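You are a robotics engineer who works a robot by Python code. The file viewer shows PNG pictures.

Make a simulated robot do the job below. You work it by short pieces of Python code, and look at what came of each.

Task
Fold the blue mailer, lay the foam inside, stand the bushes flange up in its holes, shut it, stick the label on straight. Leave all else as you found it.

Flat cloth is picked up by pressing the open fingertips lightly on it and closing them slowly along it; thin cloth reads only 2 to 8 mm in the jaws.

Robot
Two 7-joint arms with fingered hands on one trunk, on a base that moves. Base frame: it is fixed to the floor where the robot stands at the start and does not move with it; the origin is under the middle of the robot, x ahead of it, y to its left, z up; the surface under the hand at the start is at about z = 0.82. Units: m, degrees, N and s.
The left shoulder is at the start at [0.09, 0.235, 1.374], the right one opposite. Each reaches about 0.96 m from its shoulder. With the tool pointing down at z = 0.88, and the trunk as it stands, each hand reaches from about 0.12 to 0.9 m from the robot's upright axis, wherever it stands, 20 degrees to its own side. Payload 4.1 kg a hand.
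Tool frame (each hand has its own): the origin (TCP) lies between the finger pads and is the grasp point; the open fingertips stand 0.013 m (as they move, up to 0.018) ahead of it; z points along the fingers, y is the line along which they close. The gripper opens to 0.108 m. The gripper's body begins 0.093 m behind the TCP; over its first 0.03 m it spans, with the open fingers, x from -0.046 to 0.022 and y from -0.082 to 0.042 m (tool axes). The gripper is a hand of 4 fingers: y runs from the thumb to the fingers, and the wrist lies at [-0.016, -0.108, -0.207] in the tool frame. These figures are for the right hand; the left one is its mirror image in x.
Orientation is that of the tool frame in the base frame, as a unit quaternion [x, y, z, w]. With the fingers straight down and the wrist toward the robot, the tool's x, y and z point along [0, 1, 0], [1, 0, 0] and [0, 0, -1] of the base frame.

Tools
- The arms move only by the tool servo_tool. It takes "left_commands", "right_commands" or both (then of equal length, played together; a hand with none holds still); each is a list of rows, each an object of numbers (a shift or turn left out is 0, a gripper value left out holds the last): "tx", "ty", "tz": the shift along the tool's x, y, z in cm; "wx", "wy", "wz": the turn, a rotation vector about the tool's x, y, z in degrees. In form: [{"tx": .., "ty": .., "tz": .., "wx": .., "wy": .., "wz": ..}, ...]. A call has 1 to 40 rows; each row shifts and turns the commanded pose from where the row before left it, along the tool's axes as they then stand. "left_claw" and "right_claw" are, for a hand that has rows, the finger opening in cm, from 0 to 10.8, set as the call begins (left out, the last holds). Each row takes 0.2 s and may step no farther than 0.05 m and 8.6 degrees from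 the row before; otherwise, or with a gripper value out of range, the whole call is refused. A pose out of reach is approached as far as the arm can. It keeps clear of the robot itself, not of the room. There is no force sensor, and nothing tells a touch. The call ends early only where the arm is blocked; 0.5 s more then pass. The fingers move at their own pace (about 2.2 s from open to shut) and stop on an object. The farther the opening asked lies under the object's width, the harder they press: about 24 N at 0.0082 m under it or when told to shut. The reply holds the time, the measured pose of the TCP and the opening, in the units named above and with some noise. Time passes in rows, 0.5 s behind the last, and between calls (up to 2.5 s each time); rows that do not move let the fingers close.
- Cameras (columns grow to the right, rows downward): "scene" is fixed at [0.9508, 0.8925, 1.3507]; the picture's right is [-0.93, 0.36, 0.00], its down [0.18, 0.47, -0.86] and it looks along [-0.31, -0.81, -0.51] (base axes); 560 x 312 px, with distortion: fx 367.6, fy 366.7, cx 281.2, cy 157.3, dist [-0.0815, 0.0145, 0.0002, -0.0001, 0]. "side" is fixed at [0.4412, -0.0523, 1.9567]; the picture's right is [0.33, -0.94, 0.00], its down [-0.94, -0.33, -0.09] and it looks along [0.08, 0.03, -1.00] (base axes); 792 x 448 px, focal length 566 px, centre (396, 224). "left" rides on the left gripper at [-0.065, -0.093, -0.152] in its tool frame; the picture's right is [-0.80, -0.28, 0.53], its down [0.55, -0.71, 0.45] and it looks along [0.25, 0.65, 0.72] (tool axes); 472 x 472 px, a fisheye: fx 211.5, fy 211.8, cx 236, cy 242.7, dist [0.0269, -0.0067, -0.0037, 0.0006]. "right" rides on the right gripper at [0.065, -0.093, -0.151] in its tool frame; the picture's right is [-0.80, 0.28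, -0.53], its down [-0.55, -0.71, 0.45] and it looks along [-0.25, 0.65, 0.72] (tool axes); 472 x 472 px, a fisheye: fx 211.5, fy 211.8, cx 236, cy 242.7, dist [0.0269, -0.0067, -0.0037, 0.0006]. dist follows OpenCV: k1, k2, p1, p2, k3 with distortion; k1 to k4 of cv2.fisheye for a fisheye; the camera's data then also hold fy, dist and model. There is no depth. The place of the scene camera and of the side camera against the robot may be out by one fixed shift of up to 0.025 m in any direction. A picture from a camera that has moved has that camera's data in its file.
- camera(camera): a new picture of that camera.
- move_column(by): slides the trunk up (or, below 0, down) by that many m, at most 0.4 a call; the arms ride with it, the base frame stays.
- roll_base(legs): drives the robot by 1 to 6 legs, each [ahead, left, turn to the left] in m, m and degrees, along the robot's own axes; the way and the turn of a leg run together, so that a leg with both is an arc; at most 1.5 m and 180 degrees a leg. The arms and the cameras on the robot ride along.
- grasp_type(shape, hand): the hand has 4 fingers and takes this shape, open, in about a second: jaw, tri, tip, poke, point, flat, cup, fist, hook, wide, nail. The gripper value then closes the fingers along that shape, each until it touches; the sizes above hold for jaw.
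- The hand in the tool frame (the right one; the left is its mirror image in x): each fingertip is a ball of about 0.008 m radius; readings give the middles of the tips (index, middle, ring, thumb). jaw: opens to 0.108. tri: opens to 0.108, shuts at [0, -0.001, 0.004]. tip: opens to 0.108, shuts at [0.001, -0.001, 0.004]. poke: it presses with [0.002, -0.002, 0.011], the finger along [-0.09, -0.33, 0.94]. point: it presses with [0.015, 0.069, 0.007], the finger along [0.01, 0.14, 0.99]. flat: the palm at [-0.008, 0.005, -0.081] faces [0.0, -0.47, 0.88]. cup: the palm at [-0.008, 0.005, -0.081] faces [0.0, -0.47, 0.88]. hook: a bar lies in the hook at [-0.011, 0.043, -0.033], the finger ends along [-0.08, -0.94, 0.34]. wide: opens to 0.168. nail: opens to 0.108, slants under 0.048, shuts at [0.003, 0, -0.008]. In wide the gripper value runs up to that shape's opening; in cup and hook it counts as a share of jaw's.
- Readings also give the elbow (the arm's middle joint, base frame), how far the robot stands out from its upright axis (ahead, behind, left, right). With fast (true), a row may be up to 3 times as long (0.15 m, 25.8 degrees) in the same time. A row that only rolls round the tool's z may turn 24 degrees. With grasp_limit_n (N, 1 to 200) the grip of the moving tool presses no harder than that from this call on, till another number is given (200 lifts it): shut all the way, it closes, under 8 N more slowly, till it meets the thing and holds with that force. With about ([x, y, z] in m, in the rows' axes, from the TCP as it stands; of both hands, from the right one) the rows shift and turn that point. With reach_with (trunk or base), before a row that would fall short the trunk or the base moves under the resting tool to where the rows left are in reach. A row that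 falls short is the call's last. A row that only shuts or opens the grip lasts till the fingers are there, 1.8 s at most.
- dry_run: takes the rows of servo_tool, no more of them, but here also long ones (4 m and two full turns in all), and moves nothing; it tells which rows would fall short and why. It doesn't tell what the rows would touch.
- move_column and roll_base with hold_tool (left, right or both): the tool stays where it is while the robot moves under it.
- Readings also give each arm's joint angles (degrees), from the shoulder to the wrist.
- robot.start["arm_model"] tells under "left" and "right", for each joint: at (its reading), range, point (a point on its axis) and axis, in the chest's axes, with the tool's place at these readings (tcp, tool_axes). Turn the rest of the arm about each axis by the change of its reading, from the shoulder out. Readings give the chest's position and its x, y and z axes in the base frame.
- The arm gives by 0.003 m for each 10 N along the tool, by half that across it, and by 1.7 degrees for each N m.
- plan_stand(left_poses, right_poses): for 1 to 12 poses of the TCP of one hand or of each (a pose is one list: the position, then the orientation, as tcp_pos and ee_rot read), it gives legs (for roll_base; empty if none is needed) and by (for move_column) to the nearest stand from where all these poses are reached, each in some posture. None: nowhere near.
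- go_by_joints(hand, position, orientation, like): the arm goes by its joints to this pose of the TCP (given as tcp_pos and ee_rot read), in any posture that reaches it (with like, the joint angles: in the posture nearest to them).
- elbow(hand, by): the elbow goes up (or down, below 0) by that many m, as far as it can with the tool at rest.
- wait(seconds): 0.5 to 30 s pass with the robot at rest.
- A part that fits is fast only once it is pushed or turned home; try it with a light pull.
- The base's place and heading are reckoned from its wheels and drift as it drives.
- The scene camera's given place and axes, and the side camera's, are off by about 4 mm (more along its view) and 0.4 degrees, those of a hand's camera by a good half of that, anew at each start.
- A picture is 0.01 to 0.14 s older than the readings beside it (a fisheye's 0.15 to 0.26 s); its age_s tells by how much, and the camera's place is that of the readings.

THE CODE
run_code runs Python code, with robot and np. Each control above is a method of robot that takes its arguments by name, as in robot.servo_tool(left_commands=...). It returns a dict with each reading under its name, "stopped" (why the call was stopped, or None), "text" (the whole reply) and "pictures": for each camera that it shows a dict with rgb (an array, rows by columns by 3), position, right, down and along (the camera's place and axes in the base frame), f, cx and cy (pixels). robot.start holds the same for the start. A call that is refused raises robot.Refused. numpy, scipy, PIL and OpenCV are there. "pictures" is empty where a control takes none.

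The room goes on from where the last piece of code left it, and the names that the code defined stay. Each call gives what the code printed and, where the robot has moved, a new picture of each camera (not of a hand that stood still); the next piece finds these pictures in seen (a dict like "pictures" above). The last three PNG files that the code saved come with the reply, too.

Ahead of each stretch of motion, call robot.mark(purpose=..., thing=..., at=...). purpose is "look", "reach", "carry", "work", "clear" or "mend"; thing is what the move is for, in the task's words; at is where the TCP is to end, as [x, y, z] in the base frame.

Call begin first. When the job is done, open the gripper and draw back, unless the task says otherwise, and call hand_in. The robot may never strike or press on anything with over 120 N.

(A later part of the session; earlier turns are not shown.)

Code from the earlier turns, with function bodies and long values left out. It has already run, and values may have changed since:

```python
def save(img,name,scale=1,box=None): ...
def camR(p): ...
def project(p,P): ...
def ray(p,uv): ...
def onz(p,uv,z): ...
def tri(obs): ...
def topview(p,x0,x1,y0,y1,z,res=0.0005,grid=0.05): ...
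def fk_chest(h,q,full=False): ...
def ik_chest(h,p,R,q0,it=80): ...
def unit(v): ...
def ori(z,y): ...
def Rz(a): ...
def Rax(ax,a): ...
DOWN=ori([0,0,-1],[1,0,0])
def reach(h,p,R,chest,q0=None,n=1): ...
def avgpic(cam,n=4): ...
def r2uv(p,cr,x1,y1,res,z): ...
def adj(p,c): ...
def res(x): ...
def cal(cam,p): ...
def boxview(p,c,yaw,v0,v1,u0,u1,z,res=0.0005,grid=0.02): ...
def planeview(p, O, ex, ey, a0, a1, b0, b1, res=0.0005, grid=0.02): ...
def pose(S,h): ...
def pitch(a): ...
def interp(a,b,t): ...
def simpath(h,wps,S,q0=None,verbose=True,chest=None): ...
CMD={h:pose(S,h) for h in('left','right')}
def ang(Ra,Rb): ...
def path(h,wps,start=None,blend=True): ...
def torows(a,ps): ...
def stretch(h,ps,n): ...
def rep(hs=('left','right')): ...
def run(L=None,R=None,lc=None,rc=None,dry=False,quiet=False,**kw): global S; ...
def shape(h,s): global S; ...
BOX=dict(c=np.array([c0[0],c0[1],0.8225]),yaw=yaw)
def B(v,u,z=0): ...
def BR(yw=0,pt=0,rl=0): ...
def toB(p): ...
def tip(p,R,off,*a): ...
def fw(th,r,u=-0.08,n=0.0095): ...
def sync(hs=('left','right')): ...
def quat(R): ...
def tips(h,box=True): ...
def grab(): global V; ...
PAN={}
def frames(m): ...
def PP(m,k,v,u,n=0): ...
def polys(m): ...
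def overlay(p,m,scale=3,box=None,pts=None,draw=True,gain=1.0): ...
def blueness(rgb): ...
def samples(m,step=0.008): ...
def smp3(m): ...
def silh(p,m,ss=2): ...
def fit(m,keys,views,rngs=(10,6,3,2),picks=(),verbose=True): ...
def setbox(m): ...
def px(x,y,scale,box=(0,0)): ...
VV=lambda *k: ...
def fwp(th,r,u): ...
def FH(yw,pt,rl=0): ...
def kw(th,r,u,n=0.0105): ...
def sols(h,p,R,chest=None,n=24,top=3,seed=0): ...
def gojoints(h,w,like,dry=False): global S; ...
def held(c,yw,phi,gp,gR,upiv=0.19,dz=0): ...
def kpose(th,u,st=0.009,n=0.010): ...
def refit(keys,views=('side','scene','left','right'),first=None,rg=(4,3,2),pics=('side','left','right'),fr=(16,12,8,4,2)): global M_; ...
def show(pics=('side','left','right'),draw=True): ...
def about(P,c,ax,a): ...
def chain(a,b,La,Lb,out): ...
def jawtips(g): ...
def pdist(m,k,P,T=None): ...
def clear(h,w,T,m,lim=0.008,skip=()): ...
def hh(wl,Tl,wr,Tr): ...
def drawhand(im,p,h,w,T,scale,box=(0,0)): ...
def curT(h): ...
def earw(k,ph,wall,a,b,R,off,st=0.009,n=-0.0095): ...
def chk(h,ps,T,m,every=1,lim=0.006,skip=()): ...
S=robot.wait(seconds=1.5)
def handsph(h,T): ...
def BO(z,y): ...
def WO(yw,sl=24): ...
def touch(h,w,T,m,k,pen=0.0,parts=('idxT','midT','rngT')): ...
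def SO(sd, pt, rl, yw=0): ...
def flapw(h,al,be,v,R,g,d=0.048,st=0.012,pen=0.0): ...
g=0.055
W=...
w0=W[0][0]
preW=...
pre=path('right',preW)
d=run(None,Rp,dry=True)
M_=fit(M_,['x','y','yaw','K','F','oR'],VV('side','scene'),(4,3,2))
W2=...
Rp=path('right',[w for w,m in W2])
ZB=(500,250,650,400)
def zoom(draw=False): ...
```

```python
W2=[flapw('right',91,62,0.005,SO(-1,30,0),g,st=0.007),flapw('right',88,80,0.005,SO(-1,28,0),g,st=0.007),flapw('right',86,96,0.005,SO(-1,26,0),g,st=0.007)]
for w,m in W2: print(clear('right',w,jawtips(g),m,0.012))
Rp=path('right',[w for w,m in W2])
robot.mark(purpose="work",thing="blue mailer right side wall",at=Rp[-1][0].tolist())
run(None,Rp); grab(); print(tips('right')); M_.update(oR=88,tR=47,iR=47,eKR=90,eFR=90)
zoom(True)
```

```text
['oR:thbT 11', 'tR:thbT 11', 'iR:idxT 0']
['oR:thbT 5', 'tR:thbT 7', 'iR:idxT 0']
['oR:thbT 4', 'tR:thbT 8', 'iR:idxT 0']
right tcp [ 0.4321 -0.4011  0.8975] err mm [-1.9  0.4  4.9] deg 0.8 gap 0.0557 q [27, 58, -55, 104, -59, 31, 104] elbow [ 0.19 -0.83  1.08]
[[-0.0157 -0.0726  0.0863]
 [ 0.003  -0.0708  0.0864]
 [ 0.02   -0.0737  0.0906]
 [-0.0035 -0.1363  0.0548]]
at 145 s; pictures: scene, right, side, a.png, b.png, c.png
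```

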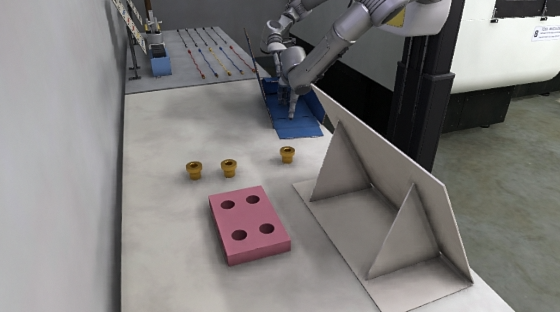

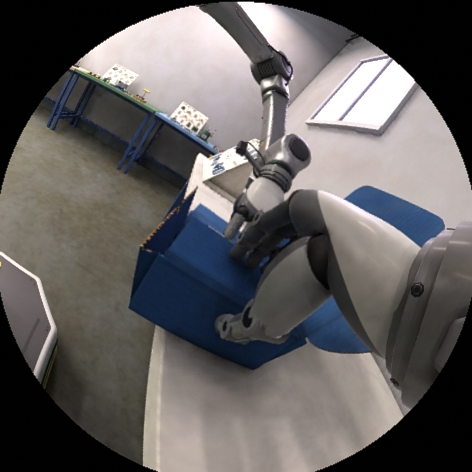

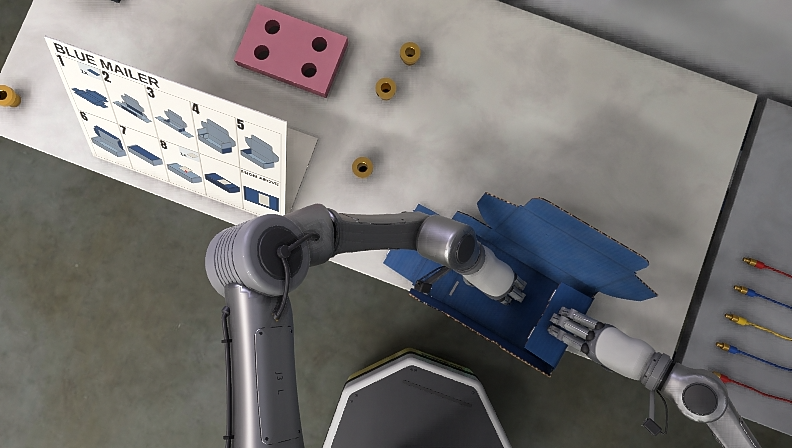

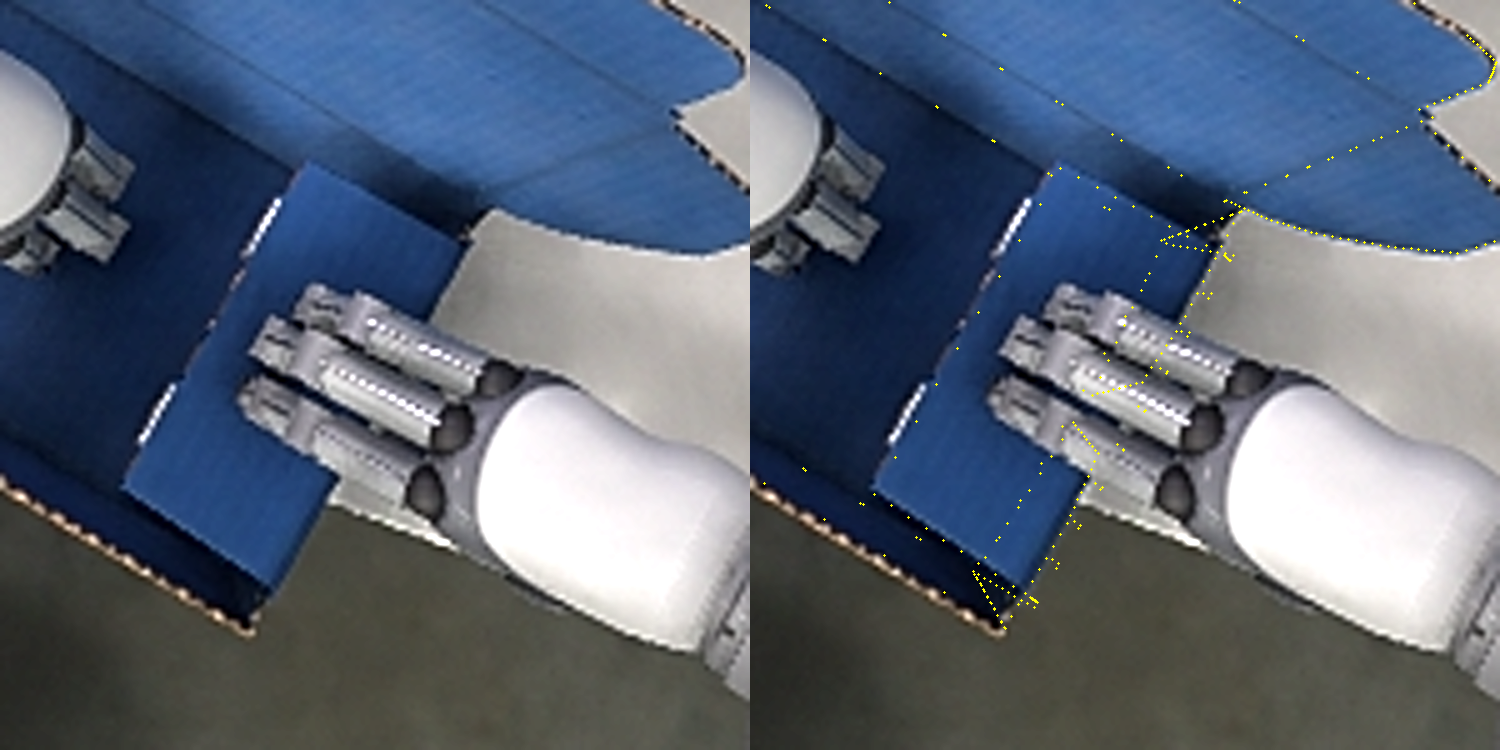

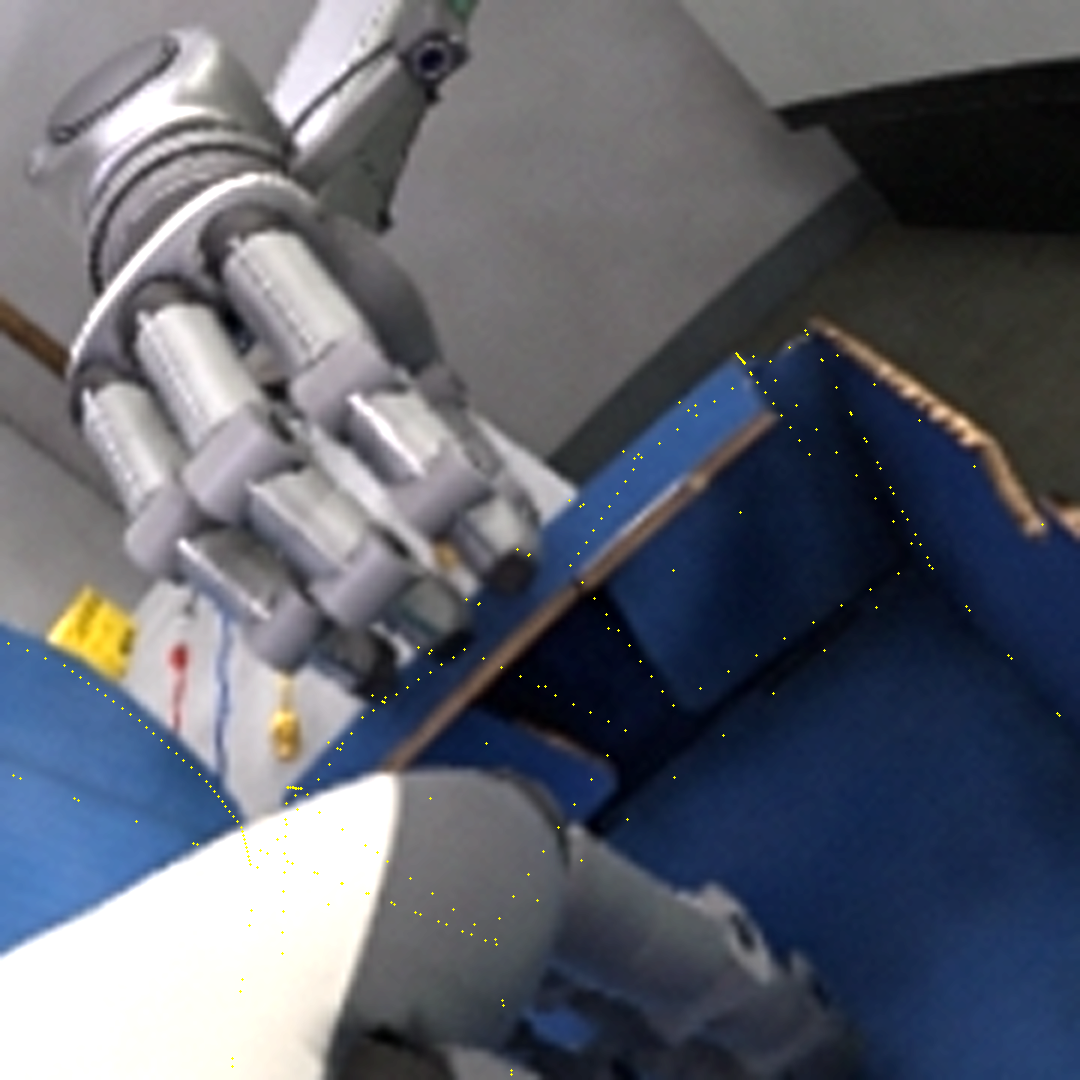

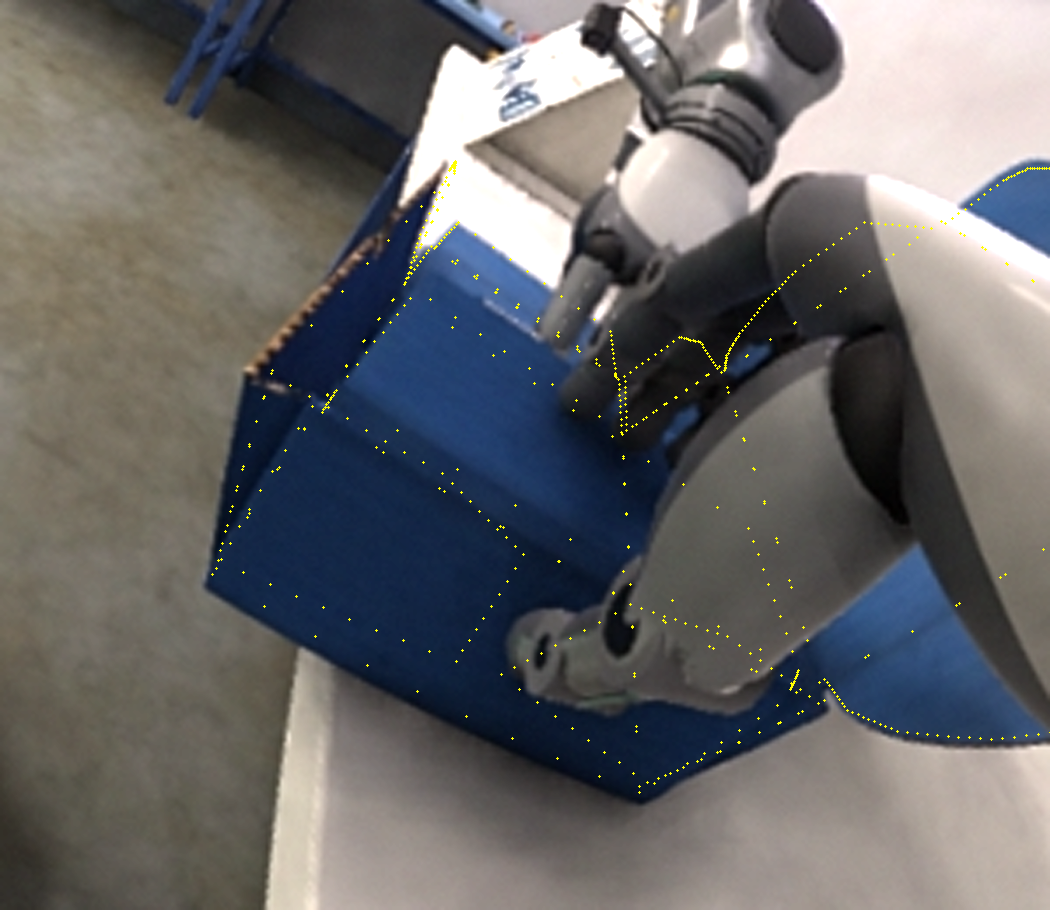

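```python
def dB(v,u,z): return Rz(BOX['yaw'])@np.array([v,u,z],float)
Rp=path('right',[(CMD['right'][0]+dB(0,-0.009,0),None,0.003)])
run(None,Rp); grab(); print(tips('right')); M_.update(oR=86,tR=45,iR=45,eKR=88,eFR=88)
zoom(True)
```

```text
right tcp [ 0.4299 -0.4093  0.8955] err mm [-2.3  1.   2.9] deg 0.8 gap 0.0557 q [26, 59, -54, 104, -58, 32, 102] elbow [ 0.18 -0.84  1.08]
[[-0.0162 -0.0811  0.0843]
 [ 0.0022 -0.0777  0.0847]
 [ 0.0195 -0.0821  0.0886]
 [-0.004  -0.1448  0.0528]]
at 146 s; pictures: scene, right, side, a.png, b.png, c.png
```

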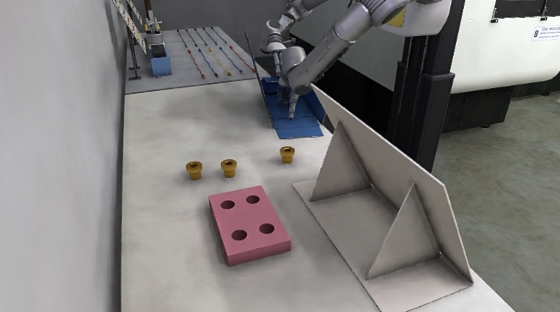

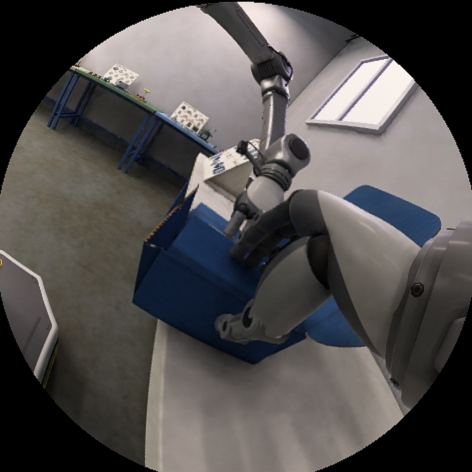

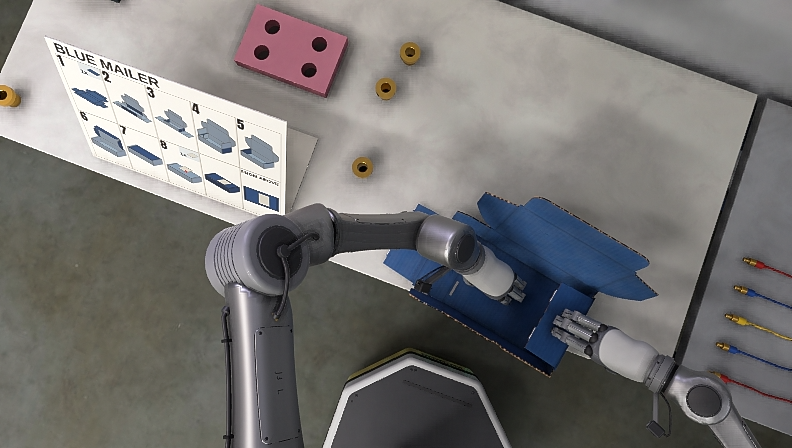

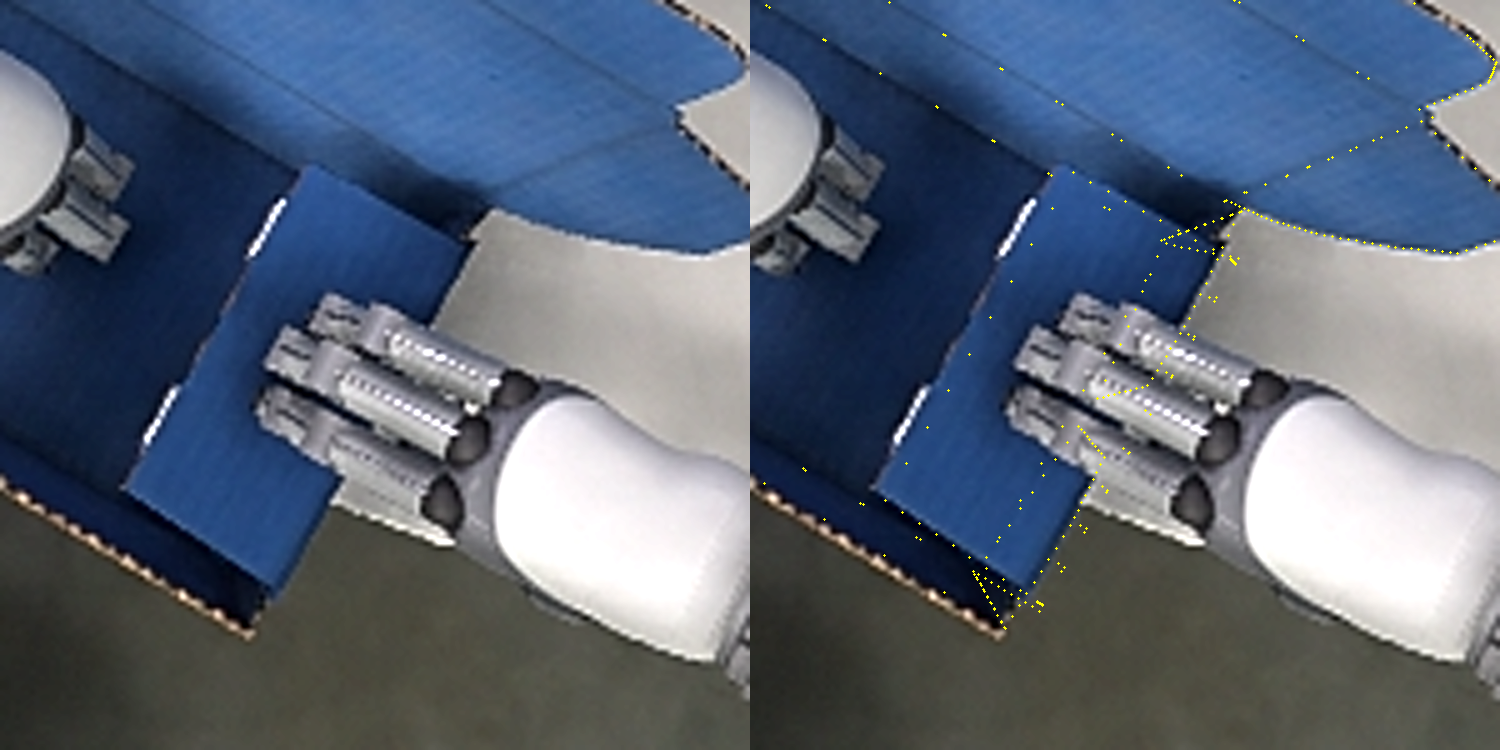

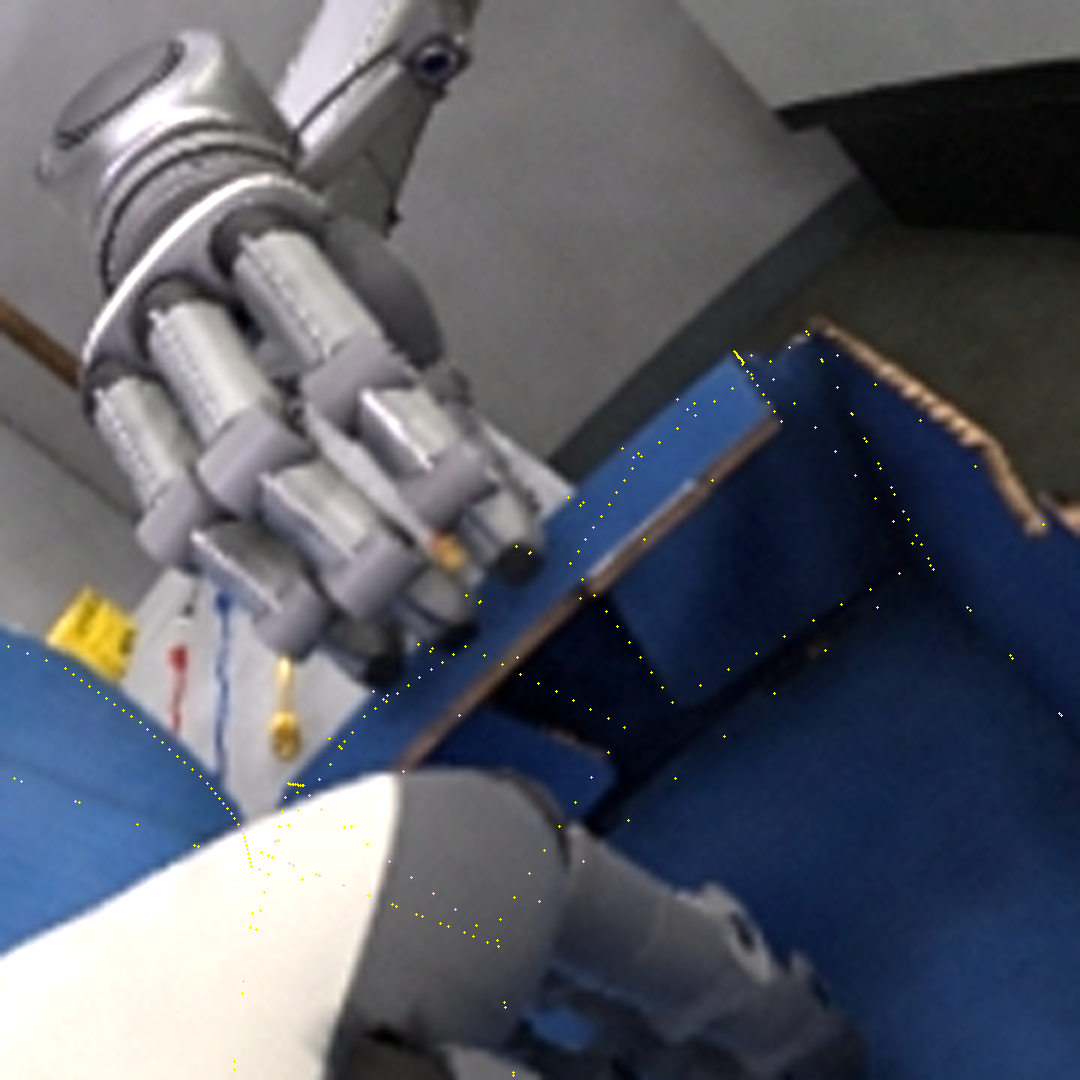

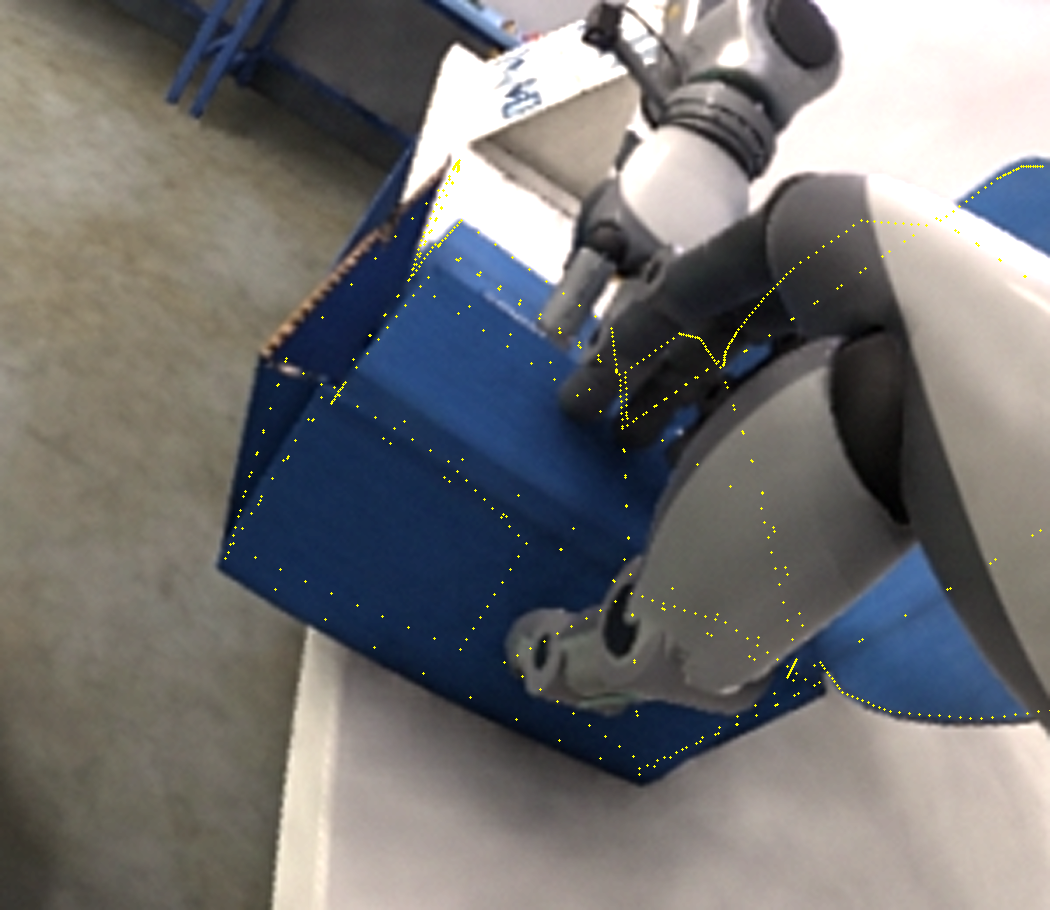

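```python
def fixview(p,m,rgs=(4,3,2)):
    # correct a hand camera's small pose error against the fitted box
    mm=fit(m,['x','y','z','yaw','rx','ry'],[p],rgs,verbose=False); (Ra,ta),(Rb,tb)=frames(mm)['base'],frames(m)['base']
    Q=Rb@Ra.T; q=dict(p); q['position']=Q@(p['position']-ta)+tb
    for k in('right','down','along'): q[k]=Q@p[k]
    print('view fix mm',np.round((tb-ta)*1e3,1),'deg',round(ang(Ra,Rb),2)); return q
M_.update(oR=92,tR=43,iR=43)
M_=fit(M_,['x','y','yaw','K','F','lid'],VV('side','scene'),(3,2))
VL=cal('left',avgpic('left',5)); VLf=fixview(VL,M_)
for e in (90,100,110):
    m=dict(M_); m.update(eKR=e,eFR=e)
    print(e,[np.round((project(VLf,PP(m,k,sv*vv,-.19))-[90,60]+.5)*6) for k,sv in(('eFR',-1),('eKR',1)) for vv in(.081,.127)])
save(overlay(VLf,M_,6,(90,60,270,240),gain=2.6),'b.png'); save(overlay(VLf,M_,6,(90,60,270,240),gain=2.6,draw=False),'a.png')
save(overlay(cal('scene',avgpic('scene',6)),M_,14,(245,60,320,115),gain=2.0,draw=False),'c.png')
```

```text
{'x': 0.46, 'y': -0.299, 'yaw': -11.6, 'K': 78.4, 'F': 79.7, 'lid': -2.9} n [183, 282] med 0.51
view fix mm [ 1.9  4.5 -1.7] deg 0.33
90 [array([668., 692.]), array([566., 553.]), array([628., 721.]), array([472., 636.])]
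100 [array([680., 712.]), array([575., 569.]), array([632., 747.]), array([471., 662.])]
110 [array([700., 728.]), array([593., 581.]), array([632., 782.]), array([465., 696.])]
at 146 s; pictures: b.png, a.png, c.png
```

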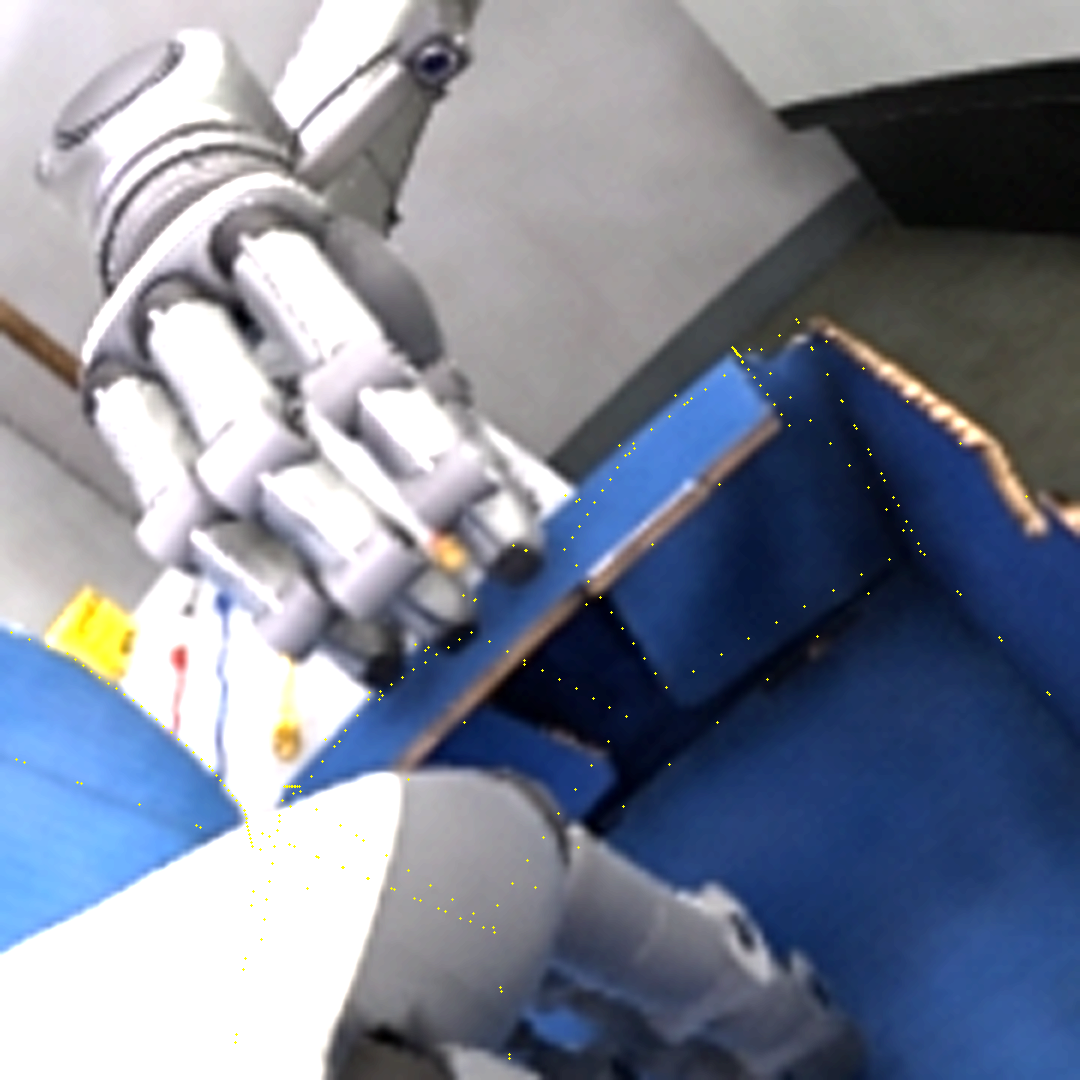

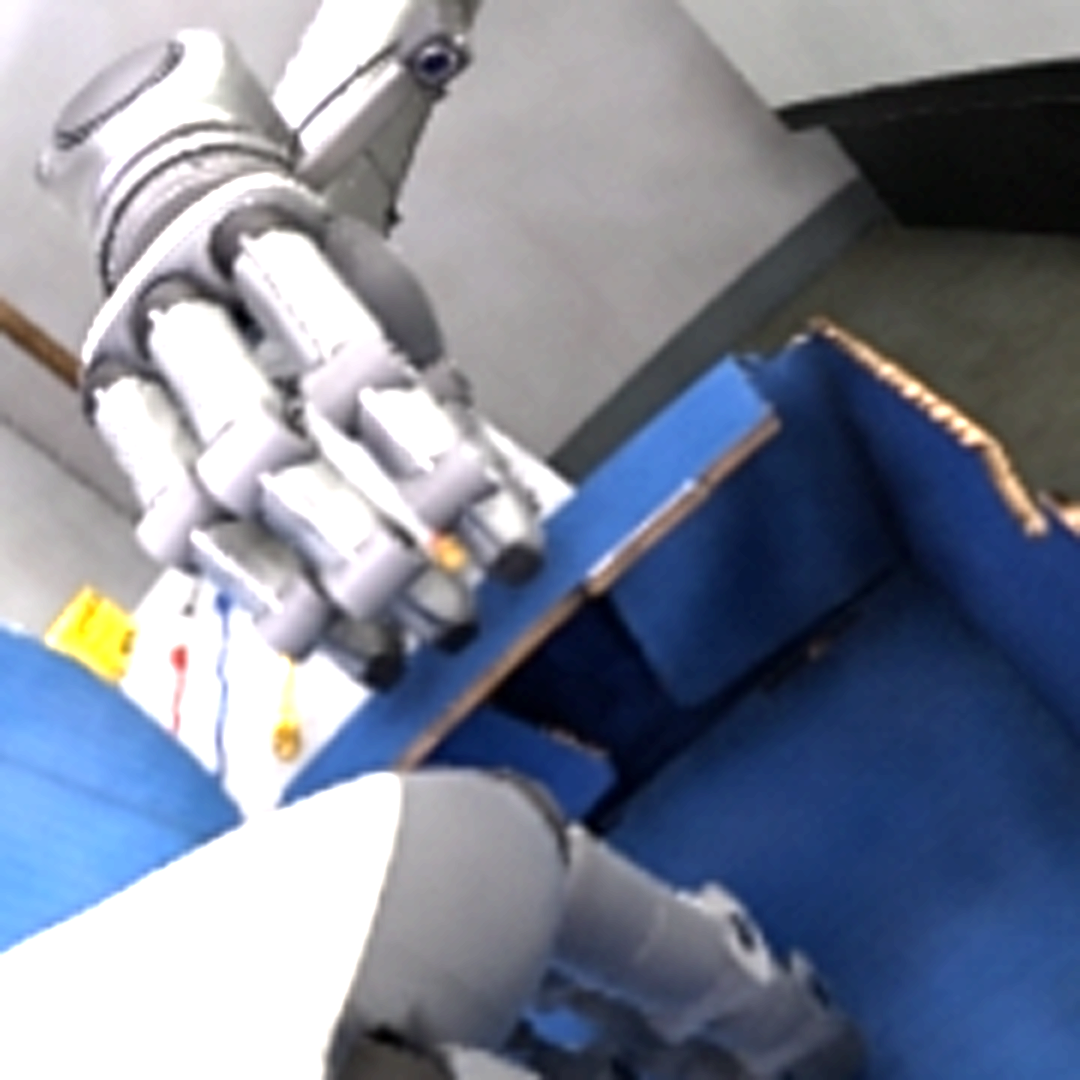

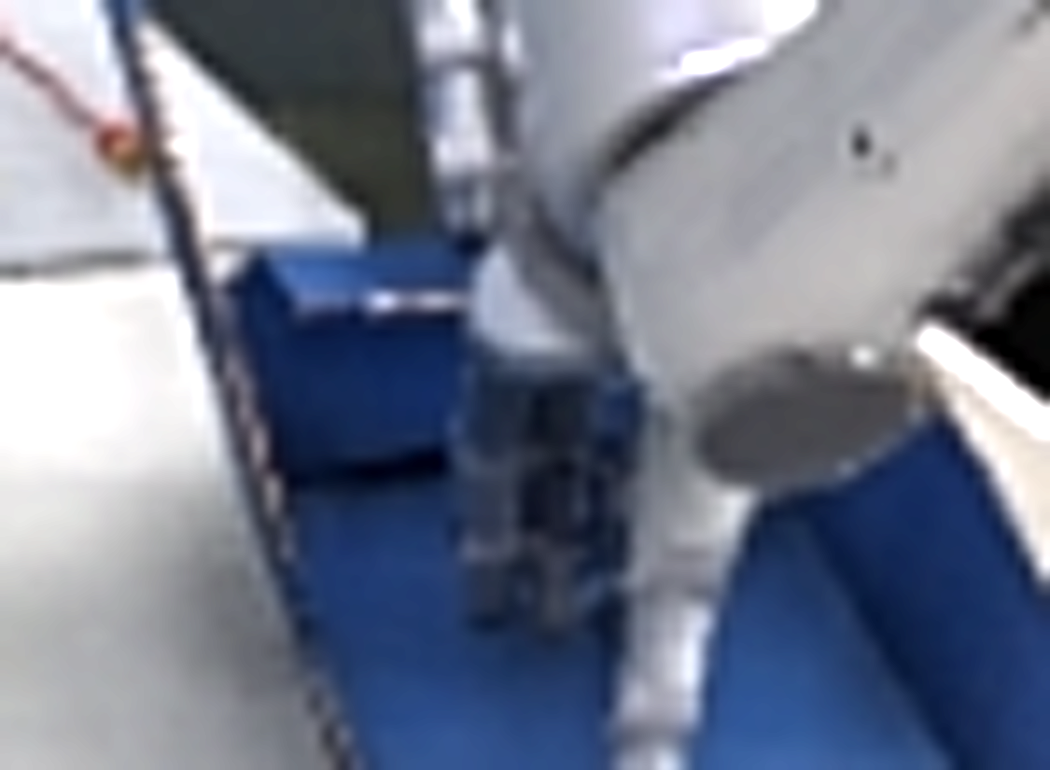

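```python
import inspect
print(PAN)
grab(); zoom()
```

```text
{'base': (None, None, None, [(-0.0765, -0.12), (0.0765, -0.12), (0.0765, 0.12), (-0.0765, 0.12)]), 'F': ('base', (-0.0765, 0), (-1, 0), [(-0.0765, -0.1175), (-0.0765, 0.1175), (-0.146, 0.1175), (-0.146, -0.1175)]), 'K': ('base', (0.0765, 0), (1, 0), [(0.0765, -0.1175), (0.0765, 0.1175), (0.147, 0.1175), (0.147, -0.1175)]), 'lid': ('K', (0.147, 0), (1, 0), [(0.147, -0.11), (0.147, 0.11), (0.296, 0.11), (0.296, -0.11)]), 'tuck': ('lid', (0.296, 0), (1, 0), [(0.296, -0.105), (0.296, 0.105), (0.338, 0.105), (0.352, 0.099), (0.358, 0.085), (0.358, -0.085), (0.352, -0.099), (0.338, -0.105)]), 'eFL': ('F', (0, 0.1175), (0, 1), [(-0.08, 0.1175), (-0.081, 0.19), (-0.127, 0.19), (-0.14, 0.163), (-0.145, 0.1175)]), 'eKL': ('K', (0, 0.1175), (0, 1), [(0.08, 0.1175), (0.081, 0.19), (0.127, 0.19), (0.14, 0.163), (0.145, 0.1175)]), 'oL': ('base', (0, 0.12), (0, 1), [(-0.0765, 0.12), (0.0765, 0.12), (0.0765, 0.19), (-0.0765, 0.19)]), 'tL': ('oL', (0, 0.19), (0, 1), [(-0.074, 0.19), (0.074, 0.19), (0.074, 0.196), (-0.074, 0.196)]), 'iL': ('tL', (0, 0.196), (0, 1), [(-0.074, 0.196), (0.074, 0.196), (0.071, 0.2645), (-0.071, 0.2645)]), 'dL': ('lid', (0, 0.11), (0, 1), [(0.149, 0.11), (0.153, 0.125), (0.165, 0.14), (0.188, 0.157), (0.214, 0.17), (0.267, 0.17), (0.289, 0.11)]), 'eFR': ('F', (0, -0.1175), (0, -1), [(-0.08, -0.1175), (-0.081, -0.19), (-0.127, -0.19), (-0.14, -0.163), (-0.145, -0.1175)]), 'eKR': ('K', (0, -0.1175), (0, -1), [(0.08, -0.1175), (0.081, -0.19), (0.127, -0.19), (0.14, -0.163), (0.145, -0.1175)]), 'oR': ('base', (0, -0.12), (0, -1), [(-0.0765, -0.12), (0.0765, -0.12), (0.0765, -0.19), (-0.0765, -0.19)]), 'tR': ('oR', (0, -0.19), (0, -1), [(-0.074, -0.19), (0.074, -0.19), (0.074, -0.196), (-0.074, -0.196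)]), 'iR': ('tR', (0, -0.196), (0, -1), [(-0.074, -0.196), (0.074, -0.196), (0.071, -0.2645), (-0.071, -0.2645)]), 'dR': ('lid', (0, -0.11), (0, -1), [(0.149, -0.11), (0.153, -0.125), (0.165, -0.14), (0.188, -0.157), (0.214, -0.17), (0.267, -0.17), (0.289, -0.11)])}
at 146 s; pictures: a.png, b.png, c.png
```

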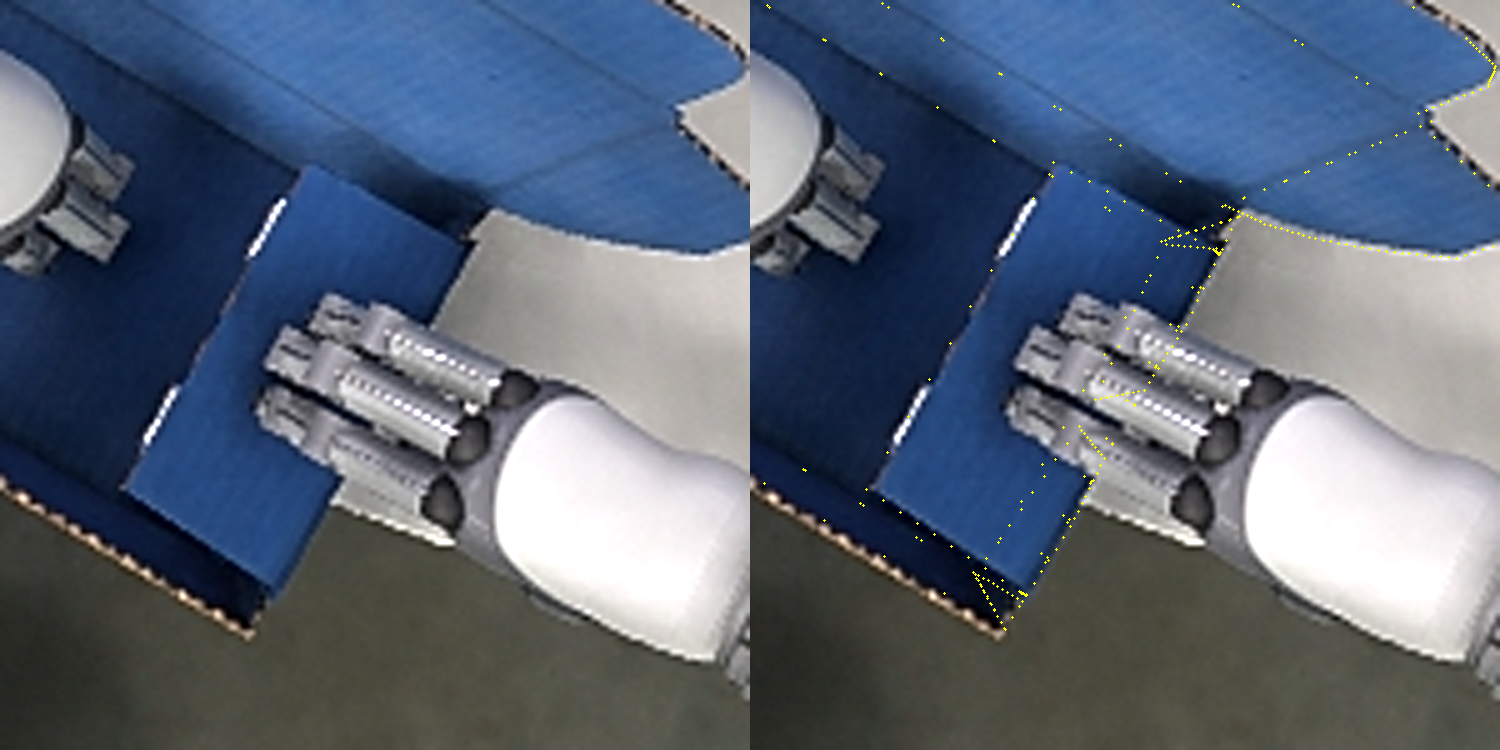

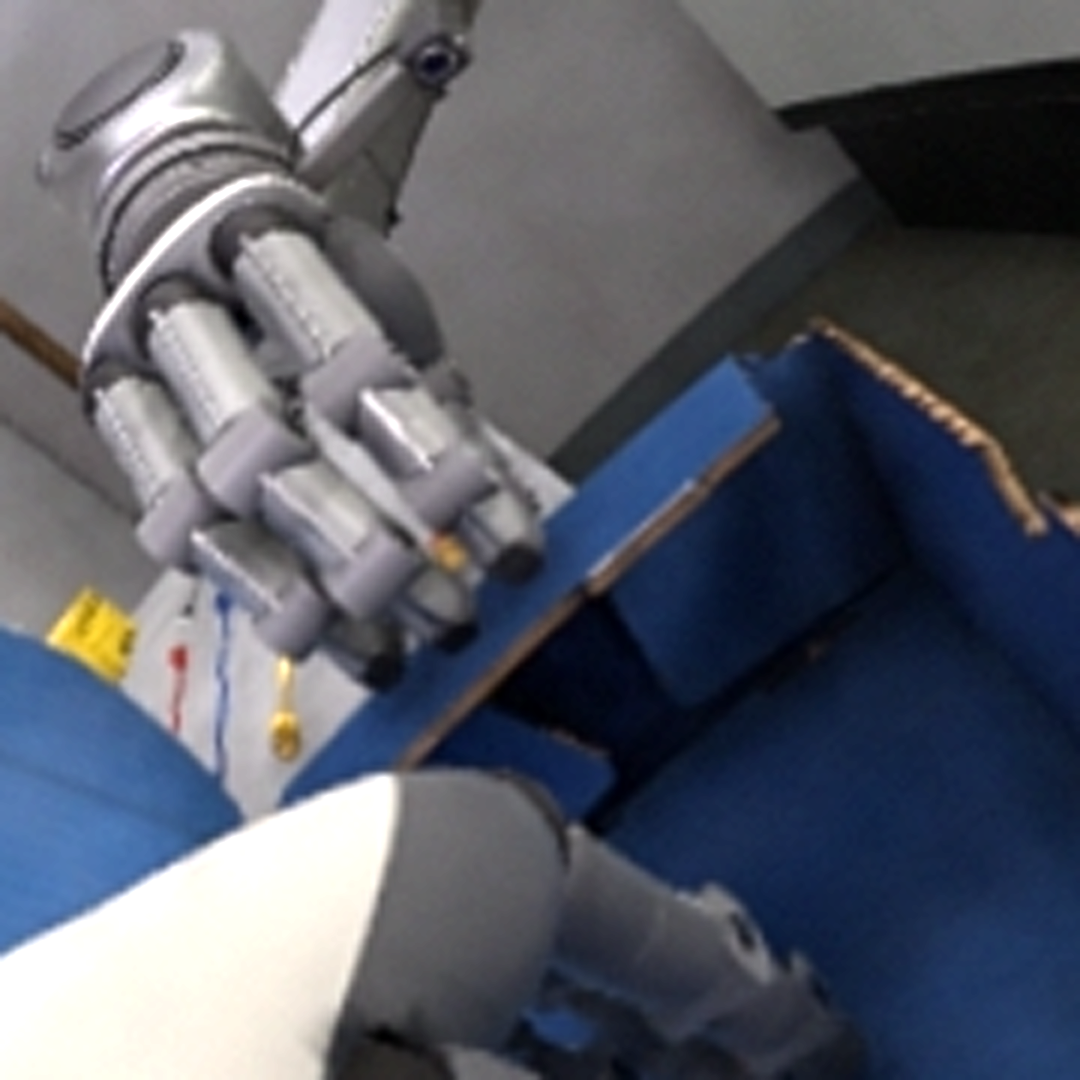

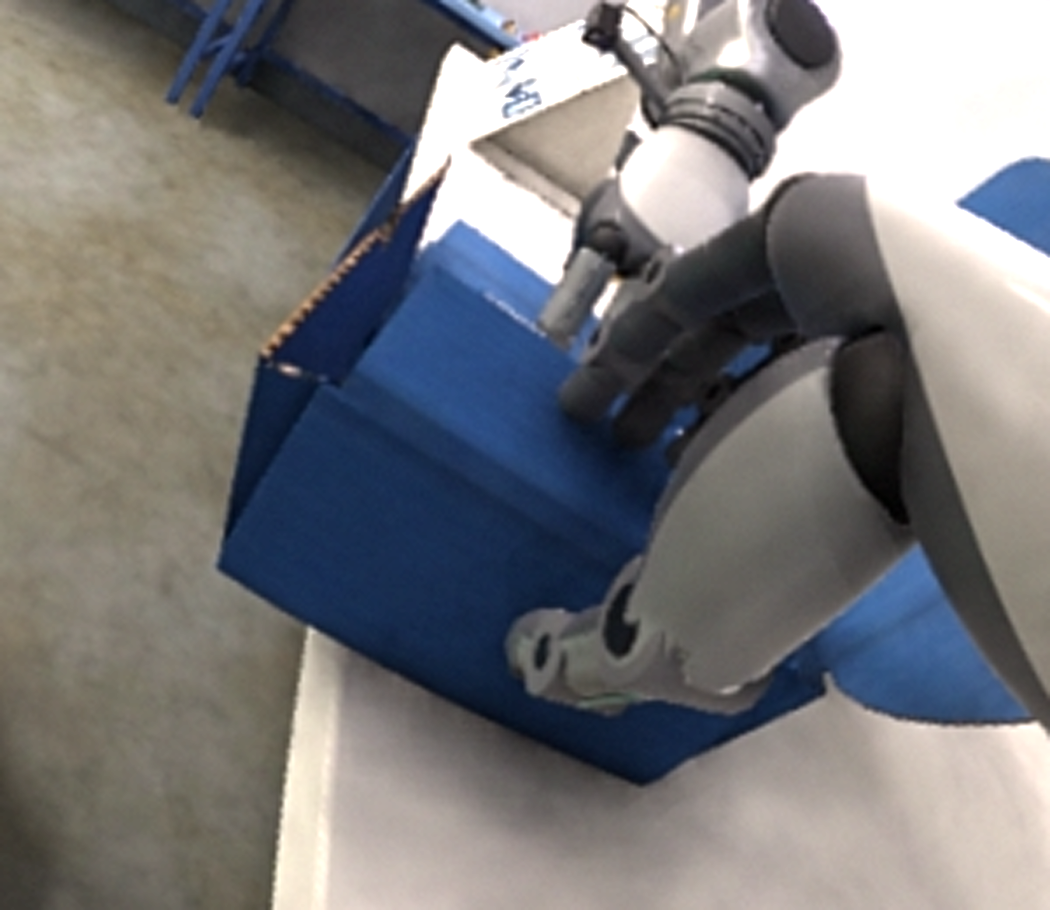

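```python
def RT(s,z,pt,g,v=0.0,sd=-1,st=0.006,rl=0):
    T=jawtips(g); off=T[1]*[-sd,1,1]
    return tip(B(v,sd*(0.12-s),z),SO(sd,pt,rl),off,st,4)
print(tips('right'), toB(CMD['right'][0]+CMD['right'][1]@jawtips(0.055)[1]))
w=RT(0.047,0.064,20,0.055)
m=dict(M_); m['tR']=m['iR']=55; m['oR']=91
print(clear('right',w,jawtips(0.055),m), hh(CMD['left'],curT('left'),w,jawtips(0.055)))
ps=path('right',[w]); run(R=ps,dry=True)
robot.mark(purpose='work',thing='mailer right inner wall',at=w[0].tolist())
run(R=ps); print(tips('right')); grab(); zoom()
```

```text
[[-0.0162 -0.0811  0.0843]
 [ 0.0022 -0.0777  0.0847]
 [ 0.0195 -0.0821  0.0886]
 [-0.004  -0.1448  0.0528]] [ 0.005      -0.08141243  0.08097235]
['iR:idxT -3'] mid-midT 57
every row is in reach
right fingertips at the last pose, as now bent (base frame): [[0.425, -0.367, 0.888], [0.444, -0.369, 0.889], [0.46, -0.374, 0.893], [0.423, -0.434, 0.865]]
right tcp [ 0.4298 -0.4029  0.8917] err mm [ 1.1 -0.8 12.5] deg 1.8 gap 0.0548 q [32, 60, -60, 105, -65, 29, 113] elbow [ 0.2  -0.83  1.11]
[[-0.0173 -0.0738  0.0775]
 [ 0.0019 -0.0788  0.0789]
 [ 0.0184 -0.0748  0.082 ]
 [-0.0056 -0.1401  0.0518]]
at 147 s; pictures: scene, right, side, a.png, b.png, c.png
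```

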